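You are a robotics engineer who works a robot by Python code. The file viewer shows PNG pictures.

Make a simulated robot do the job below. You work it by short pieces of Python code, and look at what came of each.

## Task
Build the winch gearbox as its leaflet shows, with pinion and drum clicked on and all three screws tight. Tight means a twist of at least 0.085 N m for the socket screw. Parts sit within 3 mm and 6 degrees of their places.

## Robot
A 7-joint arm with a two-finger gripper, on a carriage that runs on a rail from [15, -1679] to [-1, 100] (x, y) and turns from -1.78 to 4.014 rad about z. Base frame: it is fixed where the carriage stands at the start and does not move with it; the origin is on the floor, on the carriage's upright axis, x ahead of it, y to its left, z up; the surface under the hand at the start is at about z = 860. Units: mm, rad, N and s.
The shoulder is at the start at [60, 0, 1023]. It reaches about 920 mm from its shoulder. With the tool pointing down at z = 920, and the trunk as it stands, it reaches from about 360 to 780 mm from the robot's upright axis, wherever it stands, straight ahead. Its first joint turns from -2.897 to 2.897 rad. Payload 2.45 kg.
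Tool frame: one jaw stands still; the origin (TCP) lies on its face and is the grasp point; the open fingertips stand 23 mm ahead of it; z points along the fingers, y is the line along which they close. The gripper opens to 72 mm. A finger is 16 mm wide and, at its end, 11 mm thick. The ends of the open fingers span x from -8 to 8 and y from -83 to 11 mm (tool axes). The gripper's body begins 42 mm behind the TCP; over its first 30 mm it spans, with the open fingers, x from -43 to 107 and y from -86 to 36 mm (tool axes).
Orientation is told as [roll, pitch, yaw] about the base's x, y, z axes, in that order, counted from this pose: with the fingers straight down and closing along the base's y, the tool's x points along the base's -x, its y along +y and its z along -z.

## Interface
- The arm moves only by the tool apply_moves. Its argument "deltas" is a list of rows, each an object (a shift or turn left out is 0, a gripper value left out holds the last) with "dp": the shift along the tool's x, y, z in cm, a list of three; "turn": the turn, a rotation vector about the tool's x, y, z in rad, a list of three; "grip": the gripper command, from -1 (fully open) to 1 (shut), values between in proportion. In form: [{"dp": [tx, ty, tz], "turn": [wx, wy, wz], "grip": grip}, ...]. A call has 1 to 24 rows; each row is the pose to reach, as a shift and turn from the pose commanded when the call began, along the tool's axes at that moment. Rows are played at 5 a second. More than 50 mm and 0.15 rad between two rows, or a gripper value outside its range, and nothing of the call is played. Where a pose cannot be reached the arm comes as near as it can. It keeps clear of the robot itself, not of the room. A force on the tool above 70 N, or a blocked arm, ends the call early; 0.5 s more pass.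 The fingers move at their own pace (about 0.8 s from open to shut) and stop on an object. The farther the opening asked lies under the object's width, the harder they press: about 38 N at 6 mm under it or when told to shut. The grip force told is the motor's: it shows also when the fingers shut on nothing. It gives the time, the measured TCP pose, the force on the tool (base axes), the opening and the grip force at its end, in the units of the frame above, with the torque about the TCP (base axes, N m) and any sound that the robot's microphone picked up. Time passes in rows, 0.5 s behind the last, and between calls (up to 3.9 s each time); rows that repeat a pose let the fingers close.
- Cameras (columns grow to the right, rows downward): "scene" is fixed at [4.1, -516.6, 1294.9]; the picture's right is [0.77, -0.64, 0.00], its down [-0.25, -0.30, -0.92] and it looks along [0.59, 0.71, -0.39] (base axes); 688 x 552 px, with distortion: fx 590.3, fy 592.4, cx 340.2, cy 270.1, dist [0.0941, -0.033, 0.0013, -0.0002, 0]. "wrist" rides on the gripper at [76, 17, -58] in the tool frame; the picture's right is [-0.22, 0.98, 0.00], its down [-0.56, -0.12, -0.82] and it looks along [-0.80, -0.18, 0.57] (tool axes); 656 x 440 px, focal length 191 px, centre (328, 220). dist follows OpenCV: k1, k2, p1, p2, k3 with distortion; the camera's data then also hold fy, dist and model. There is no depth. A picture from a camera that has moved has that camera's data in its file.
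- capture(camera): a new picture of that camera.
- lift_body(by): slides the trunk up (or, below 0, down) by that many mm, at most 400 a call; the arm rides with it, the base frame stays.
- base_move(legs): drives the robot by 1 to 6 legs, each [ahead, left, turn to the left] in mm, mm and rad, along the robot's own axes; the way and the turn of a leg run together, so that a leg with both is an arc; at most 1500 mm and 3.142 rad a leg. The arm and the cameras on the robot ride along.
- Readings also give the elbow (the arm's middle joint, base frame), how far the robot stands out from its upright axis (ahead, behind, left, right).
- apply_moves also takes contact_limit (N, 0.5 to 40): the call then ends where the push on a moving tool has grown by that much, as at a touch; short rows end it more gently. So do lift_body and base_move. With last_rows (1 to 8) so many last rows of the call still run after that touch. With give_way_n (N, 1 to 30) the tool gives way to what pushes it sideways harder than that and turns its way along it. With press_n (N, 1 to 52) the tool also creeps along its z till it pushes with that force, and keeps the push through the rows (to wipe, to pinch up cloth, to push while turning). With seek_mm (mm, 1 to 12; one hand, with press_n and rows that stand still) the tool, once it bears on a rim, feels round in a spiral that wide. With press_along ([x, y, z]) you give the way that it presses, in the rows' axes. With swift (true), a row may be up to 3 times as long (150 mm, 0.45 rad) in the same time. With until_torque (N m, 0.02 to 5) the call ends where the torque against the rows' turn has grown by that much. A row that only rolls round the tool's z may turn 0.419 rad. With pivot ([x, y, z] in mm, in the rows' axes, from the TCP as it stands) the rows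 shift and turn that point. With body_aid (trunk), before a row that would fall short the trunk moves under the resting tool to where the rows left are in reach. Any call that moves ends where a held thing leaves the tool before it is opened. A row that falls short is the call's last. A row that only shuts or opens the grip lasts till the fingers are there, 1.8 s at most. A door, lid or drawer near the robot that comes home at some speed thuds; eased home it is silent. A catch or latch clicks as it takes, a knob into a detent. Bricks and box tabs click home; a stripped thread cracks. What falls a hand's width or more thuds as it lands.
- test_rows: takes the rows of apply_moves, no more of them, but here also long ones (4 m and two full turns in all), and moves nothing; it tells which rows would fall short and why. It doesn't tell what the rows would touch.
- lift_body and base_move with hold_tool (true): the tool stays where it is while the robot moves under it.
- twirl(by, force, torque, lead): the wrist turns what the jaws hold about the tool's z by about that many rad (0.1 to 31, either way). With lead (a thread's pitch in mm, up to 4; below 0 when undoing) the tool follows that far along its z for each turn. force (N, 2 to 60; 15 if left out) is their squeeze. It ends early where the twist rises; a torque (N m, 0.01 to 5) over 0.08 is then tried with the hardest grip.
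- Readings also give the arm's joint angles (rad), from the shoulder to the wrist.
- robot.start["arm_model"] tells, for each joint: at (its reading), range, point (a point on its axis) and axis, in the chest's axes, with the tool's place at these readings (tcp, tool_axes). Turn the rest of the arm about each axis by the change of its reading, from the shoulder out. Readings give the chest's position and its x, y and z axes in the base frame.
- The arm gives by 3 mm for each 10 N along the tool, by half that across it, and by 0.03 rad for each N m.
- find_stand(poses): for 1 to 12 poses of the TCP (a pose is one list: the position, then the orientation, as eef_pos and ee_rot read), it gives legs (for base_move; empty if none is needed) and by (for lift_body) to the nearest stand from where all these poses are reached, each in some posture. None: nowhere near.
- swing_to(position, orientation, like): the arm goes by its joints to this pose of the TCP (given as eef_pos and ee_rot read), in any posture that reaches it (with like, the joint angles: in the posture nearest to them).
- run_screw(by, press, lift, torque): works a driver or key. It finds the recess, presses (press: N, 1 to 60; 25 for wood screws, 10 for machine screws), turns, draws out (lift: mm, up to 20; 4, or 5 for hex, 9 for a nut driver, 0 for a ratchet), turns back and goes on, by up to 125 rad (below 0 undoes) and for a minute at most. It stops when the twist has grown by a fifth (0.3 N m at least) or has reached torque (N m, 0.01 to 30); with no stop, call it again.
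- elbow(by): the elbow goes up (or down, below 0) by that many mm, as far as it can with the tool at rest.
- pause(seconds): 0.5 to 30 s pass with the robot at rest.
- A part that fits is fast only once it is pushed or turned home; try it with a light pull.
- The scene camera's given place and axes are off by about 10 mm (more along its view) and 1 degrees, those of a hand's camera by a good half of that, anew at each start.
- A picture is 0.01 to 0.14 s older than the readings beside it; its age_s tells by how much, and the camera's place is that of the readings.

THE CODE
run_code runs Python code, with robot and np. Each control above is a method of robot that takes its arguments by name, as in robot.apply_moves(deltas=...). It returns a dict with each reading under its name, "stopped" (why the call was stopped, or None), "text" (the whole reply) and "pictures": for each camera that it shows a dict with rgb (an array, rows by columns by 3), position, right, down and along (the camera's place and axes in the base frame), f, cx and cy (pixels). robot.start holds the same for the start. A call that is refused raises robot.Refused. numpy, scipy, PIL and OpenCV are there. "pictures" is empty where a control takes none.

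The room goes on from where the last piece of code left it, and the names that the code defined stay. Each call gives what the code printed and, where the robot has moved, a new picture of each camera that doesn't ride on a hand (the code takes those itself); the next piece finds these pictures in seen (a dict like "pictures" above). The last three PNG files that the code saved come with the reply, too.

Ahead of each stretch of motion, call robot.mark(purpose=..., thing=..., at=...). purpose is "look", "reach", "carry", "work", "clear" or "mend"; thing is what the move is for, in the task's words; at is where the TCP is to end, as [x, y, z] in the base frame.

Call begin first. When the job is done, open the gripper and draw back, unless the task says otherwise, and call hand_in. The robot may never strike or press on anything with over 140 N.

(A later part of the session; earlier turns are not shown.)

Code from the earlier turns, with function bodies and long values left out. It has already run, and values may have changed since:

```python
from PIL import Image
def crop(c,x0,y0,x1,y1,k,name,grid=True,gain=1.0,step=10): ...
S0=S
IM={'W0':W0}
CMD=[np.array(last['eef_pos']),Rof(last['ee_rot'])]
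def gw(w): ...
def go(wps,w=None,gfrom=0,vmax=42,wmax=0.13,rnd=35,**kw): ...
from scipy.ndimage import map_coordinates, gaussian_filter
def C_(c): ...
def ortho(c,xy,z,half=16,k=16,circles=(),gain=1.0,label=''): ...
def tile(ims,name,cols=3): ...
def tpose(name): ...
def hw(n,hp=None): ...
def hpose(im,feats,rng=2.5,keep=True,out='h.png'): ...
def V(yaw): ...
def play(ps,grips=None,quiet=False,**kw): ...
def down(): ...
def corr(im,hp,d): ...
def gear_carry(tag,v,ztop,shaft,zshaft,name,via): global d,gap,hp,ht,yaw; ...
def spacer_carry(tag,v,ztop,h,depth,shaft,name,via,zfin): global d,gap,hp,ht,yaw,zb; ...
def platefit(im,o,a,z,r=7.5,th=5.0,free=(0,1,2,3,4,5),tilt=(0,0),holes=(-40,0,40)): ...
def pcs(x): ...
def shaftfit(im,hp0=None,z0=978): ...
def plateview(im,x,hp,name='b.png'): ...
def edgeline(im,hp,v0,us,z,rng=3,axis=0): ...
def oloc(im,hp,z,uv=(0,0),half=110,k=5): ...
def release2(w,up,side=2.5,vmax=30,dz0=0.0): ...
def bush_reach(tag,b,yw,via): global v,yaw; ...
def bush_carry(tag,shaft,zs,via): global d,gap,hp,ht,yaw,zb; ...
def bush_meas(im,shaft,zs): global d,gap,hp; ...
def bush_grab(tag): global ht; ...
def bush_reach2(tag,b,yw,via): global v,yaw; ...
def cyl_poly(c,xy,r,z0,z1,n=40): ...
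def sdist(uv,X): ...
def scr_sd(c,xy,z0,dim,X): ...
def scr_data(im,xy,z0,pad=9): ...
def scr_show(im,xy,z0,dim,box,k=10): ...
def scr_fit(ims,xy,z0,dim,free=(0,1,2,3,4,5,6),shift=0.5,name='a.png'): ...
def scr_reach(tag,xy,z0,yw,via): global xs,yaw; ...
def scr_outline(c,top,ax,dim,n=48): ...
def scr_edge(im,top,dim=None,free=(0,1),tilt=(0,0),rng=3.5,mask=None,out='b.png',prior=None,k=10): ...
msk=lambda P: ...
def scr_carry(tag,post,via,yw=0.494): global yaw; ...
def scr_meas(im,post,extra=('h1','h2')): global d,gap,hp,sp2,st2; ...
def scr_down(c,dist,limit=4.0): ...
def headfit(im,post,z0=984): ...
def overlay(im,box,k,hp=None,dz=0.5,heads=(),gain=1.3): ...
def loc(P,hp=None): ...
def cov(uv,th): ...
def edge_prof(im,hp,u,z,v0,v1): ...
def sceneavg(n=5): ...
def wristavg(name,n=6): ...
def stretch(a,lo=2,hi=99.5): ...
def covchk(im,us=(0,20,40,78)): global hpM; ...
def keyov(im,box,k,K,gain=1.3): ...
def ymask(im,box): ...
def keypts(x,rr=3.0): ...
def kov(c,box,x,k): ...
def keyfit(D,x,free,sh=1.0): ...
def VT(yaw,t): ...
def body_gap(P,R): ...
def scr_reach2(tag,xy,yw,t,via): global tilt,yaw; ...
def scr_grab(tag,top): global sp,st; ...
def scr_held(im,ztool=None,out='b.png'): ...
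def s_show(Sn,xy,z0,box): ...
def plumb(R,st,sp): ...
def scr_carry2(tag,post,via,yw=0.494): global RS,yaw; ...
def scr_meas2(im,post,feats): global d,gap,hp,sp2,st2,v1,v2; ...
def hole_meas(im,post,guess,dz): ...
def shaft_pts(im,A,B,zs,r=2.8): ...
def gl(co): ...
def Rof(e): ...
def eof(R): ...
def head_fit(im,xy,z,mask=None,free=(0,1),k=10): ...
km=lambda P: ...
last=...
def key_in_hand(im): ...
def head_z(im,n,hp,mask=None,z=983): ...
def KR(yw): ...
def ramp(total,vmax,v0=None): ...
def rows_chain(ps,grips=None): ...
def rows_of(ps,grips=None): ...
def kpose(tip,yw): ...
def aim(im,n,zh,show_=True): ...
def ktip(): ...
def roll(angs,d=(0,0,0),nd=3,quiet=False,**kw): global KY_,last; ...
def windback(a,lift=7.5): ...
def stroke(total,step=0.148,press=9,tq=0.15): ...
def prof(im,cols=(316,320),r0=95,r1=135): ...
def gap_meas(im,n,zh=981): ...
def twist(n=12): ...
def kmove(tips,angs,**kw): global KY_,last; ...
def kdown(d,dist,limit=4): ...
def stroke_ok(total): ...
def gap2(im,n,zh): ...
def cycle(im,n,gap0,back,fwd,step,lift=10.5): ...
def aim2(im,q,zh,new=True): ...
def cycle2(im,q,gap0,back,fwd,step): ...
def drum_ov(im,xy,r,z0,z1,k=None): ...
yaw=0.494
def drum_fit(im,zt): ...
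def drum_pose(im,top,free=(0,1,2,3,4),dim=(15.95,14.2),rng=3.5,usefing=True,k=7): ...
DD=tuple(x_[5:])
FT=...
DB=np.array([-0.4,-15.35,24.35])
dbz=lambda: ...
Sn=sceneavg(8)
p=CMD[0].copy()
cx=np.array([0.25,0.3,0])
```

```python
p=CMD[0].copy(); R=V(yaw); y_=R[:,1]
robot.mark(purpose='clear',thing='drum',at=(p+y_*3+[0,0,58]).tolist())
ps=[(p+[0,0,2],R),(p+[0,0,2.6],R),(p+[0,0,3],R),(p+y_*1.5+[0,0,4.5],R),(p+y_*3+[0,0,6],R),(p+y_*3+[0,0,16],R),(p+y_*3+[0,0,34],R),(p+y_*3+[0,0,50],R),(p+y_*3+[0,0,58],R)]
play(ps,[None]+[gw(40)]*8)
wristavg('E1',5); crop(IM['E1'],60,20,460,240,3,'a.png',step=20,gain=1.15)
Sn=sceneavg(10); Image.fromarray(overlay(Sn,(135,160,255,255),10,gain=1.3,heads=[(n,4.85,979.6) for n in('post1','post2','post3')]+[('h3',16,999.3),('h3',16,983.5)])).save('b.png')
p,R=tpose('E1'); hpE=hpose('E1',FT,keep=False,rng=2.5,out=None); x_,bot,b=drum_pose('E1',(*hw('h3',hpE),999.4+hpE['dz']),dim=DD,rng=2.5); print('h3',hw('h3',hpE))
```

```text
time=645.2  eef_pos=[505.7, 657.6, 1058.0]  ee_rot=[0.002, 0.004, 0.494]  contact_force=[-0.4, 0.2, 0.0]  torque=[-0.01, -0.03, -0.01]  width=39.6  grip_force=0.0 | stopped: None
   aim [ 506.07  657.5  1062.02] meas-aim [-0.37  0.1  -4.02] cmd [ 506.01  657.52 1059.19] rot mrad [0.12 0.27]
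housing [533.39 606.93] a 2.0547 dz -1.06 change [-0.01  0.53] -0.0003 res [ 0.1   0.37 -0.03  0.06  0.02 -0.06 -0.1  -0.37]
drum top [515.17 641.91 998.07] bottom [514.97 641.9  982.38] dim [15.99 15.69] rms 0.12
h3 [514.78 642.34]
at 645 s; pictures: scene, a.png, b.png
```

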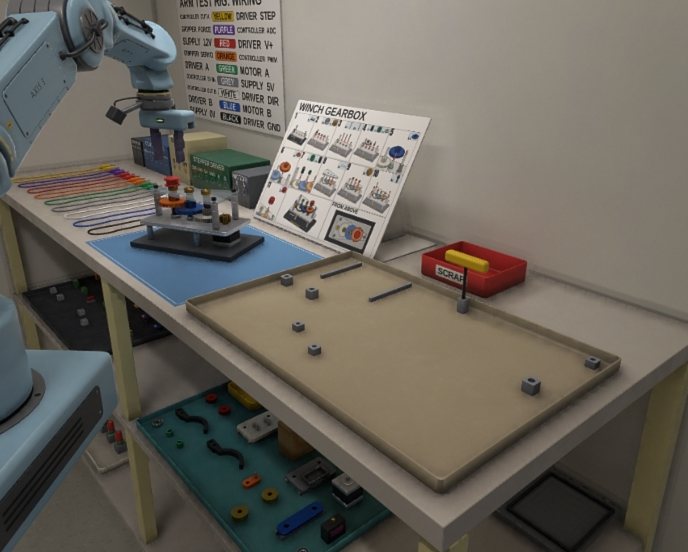

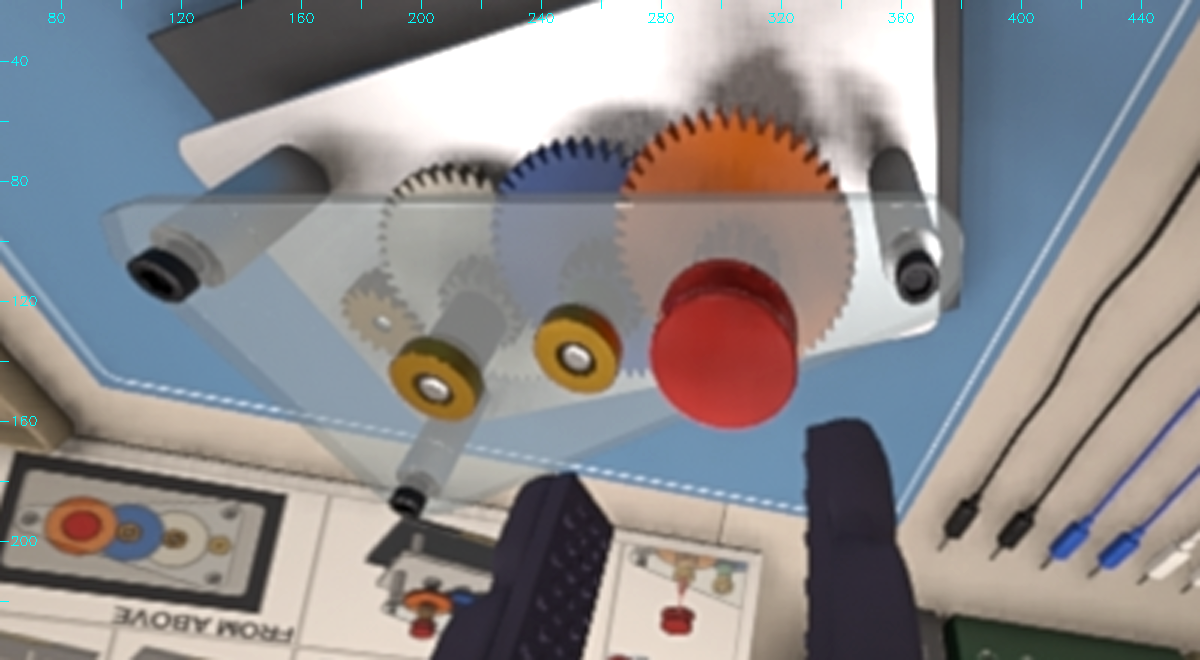

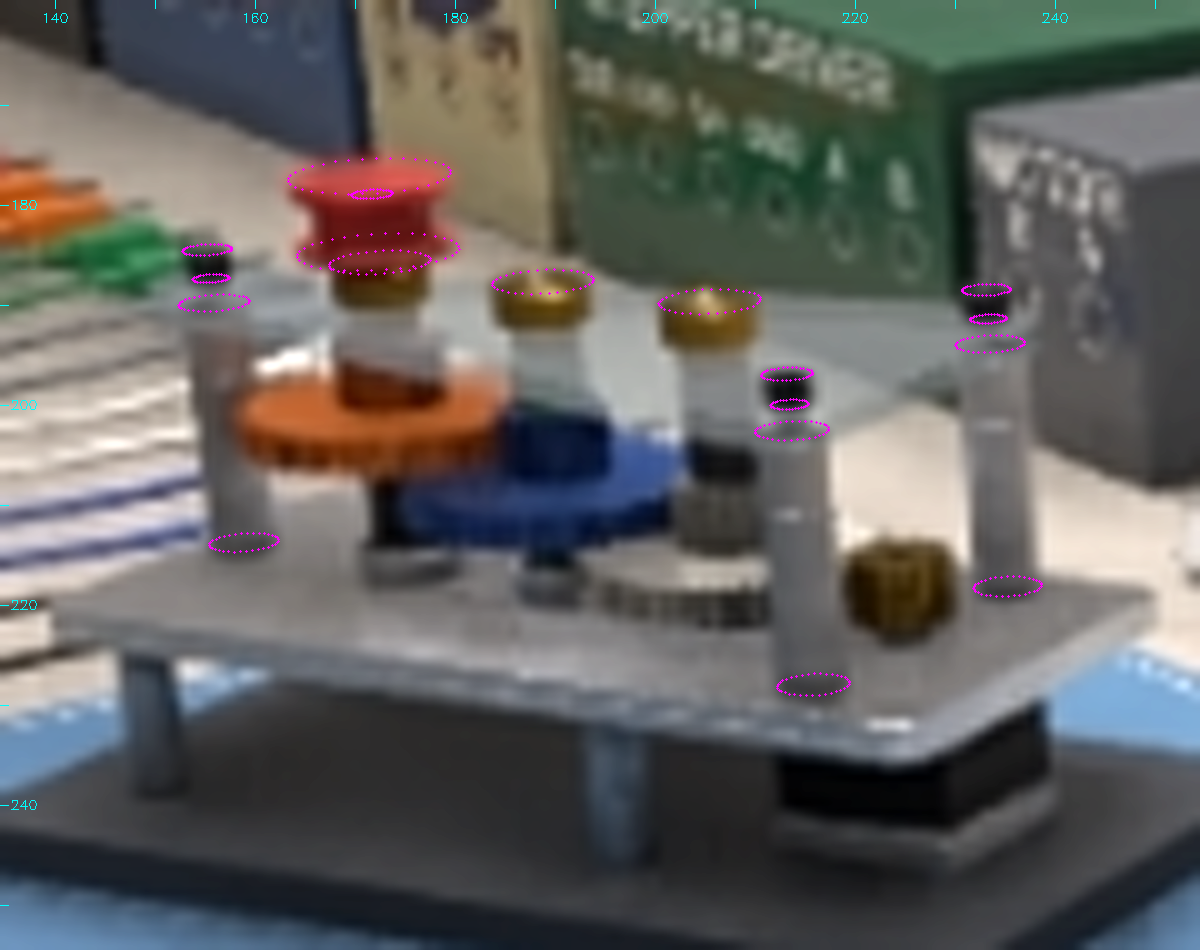

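```python
def gear_view(im,hp,n,z):
    dz=hp.get('dz',0); return ortho(im,hw(n,hp),z+dz,36,6,[(*hw(n,hp),31.25)],label=im+' '+n)
hpU=hpose('U3e',[('h2',981.3,9.8,{'arc':(0,1.9)}),('h3',981.3,9.8,{'arc':(1.3,0.9)}),('h1',981.3,9.8,{'arc':(0.3,1.5)}),('post2',968.3,6.7,{'arc':(np.pi,1.9)})],keep=False,rng=2.5,out=None)
tile([gear_view(im,h_,n,z) for im,h_ in (('U3e',hpU),('E1',hpE)) for n,z in (('h1',932),('h2',942.5),('h3',953.5))],'a.png',3)
A=S0['rgb'].astype(float); Bn=Sn['rgb'].astype(float); Bn*=A.mean()/Bn.mean()
df=np.clip(np.abs(gaussian_filter(A-Bn,(0.7,0.7,0))).max(2)*4,0,255).astype(np.uint8)
tile([S0['rgb'],Sn['rgb'],np.dstack([df]*3)],'b.png',2)
```

```text
housing [533.29 607.11] a 2.0663 dz 0.20 change [-0.11  0.71] 0.0113 res [-0.43  0.15  0.57 -0.1  -0.48  0.38  0.34 -0.43]
at 645 s; pictures: a.png, b.png
```

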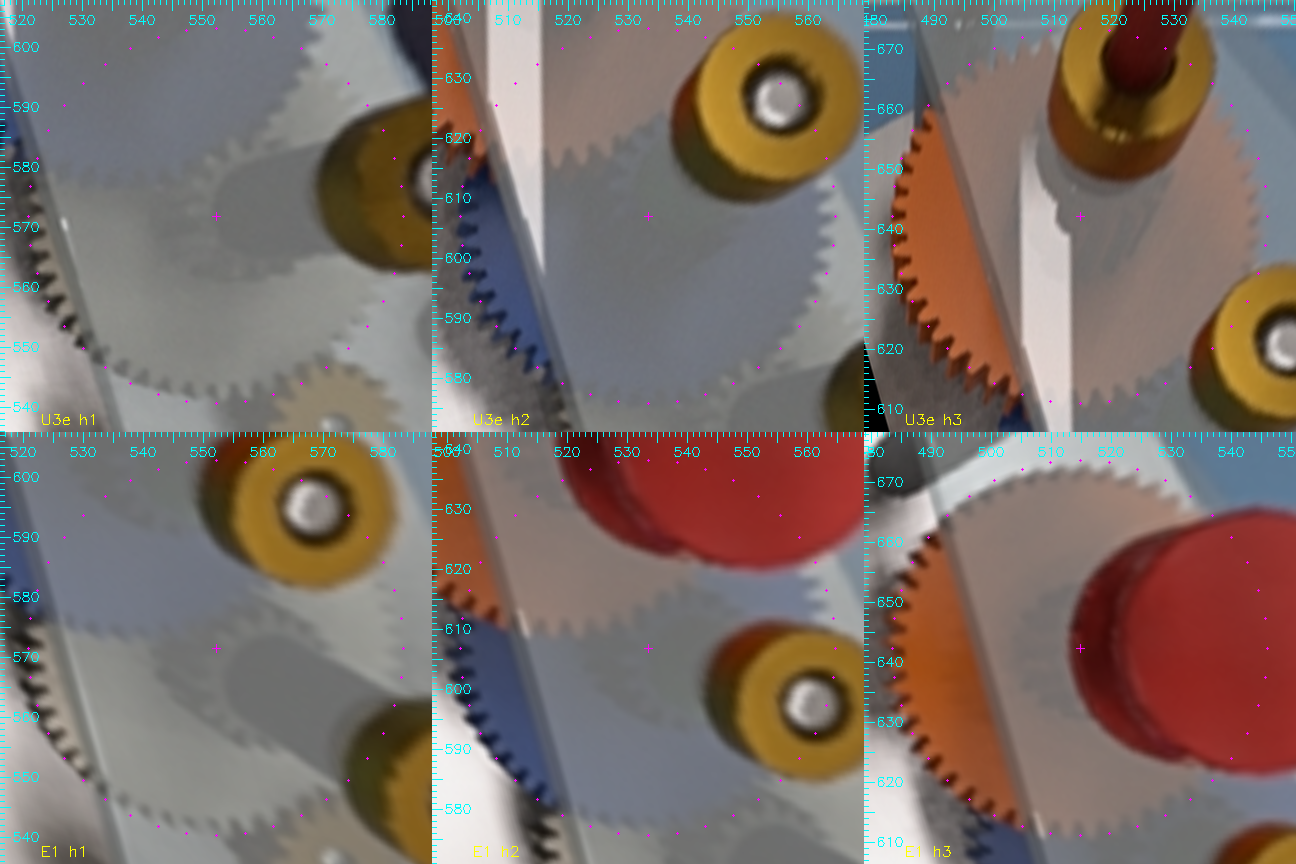

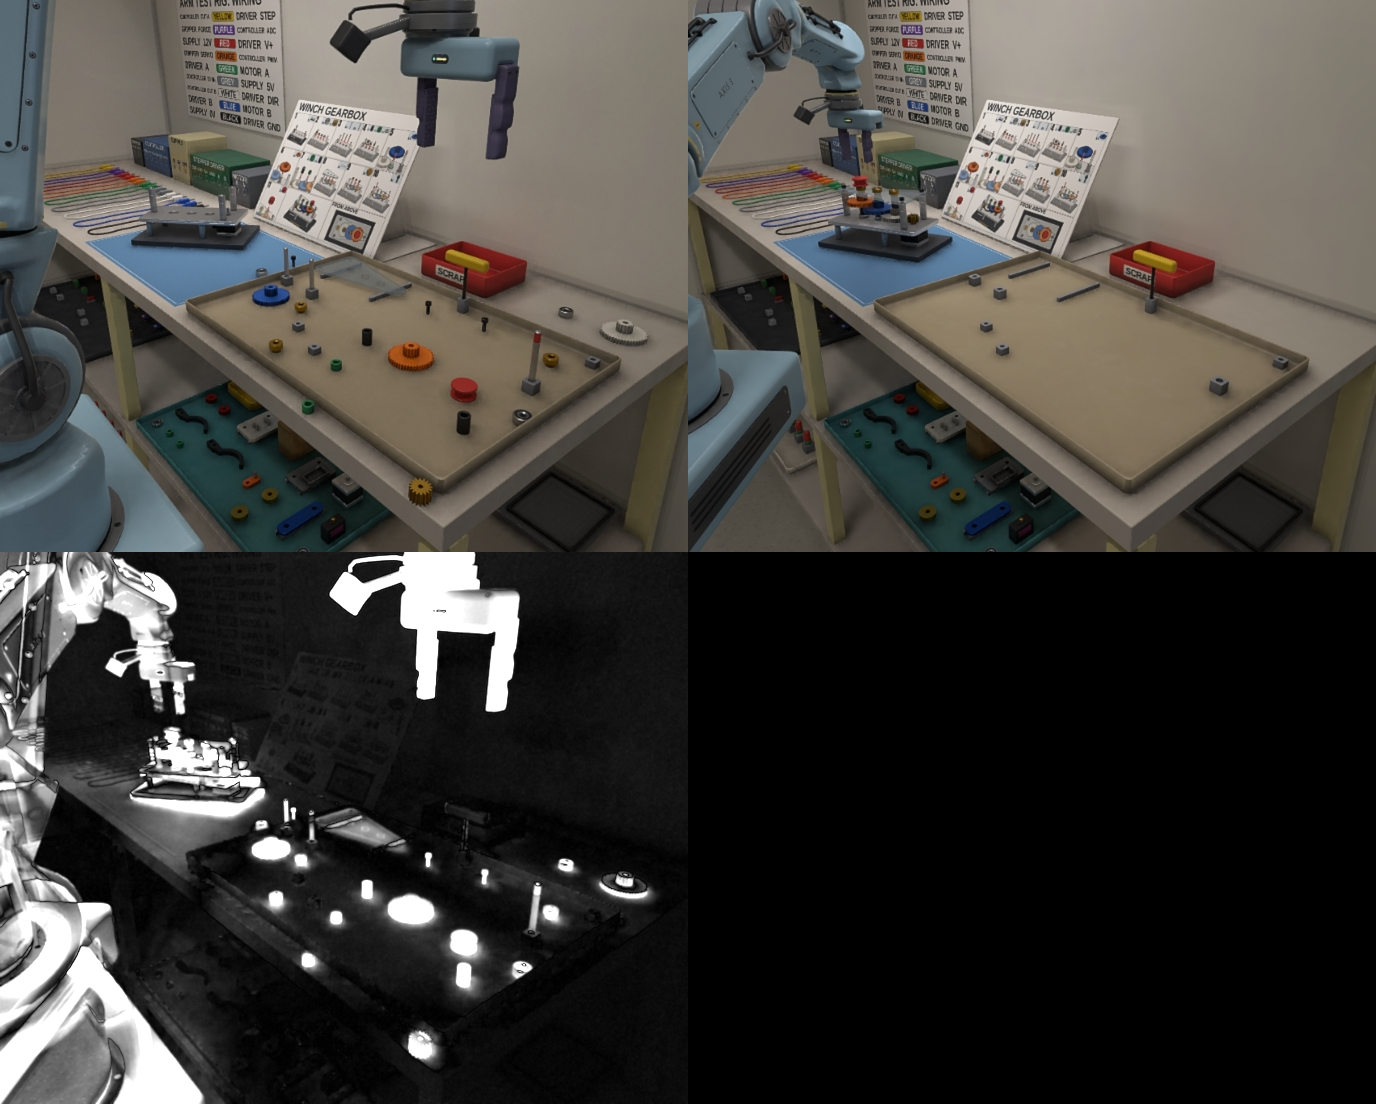

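```python
T=np.array([410,530,1110.]); robot.mark(purpose='clear',thing='gearbox',at=T.tolist())
go([(T,V(yaw))],w=72,vmax=42)
wristavg('E2',3); crop(IM['E2'],150,90,530,330,3,'a.png',step=20,gain=1.15)
```

```text
time=646.9  eef_pos=[409.7, 529.3, 1108.5]  ee_rot=[0.002, 0.004, 0.494]  contact_force=[0.3, 0.1, 1.2]  torque=[-0.04, -0.04, -0.01]  width=71.4  grip_force=0.0 | stopped: None
   aim [ 410.  530. 1110.] meas-aim [-0.3 -0.7 -1.5] cmd [ 409.96  529.87 1109.38] rot mrad [0.14 0.19]
at 647 s; pictures: scene, a.png
```

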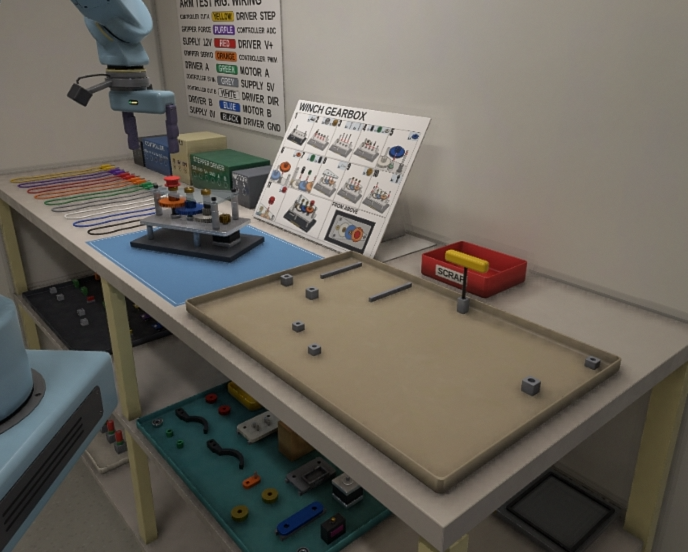

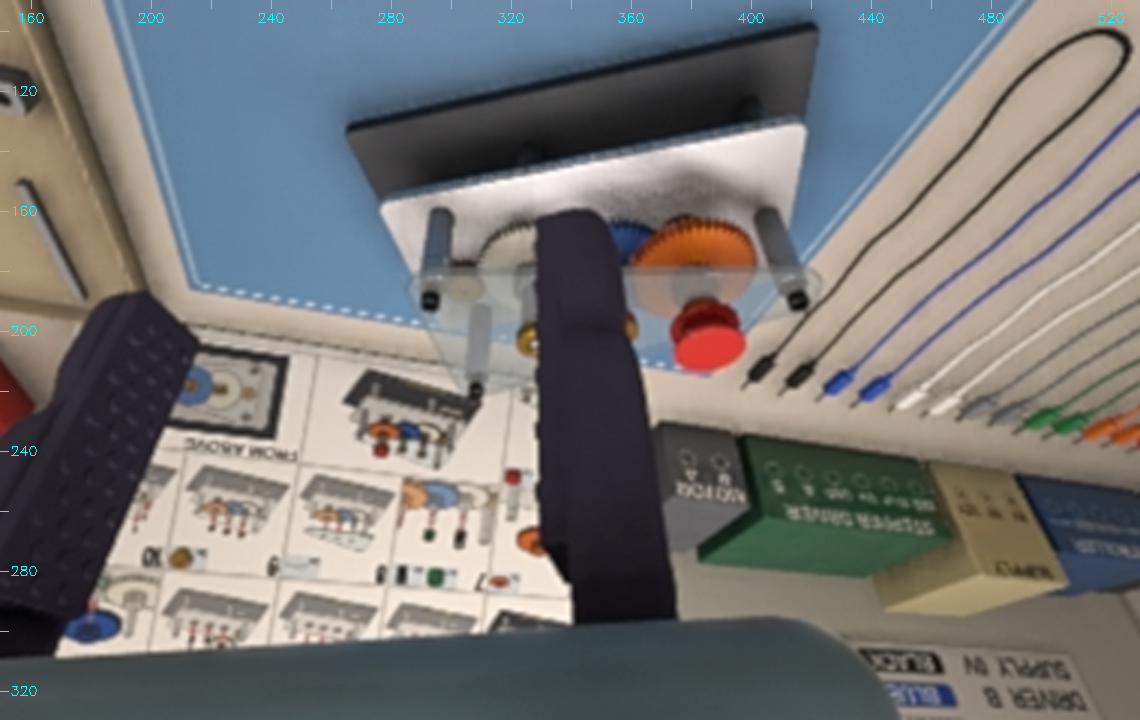

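Request:
hand_in()

```text
Handed in.
```

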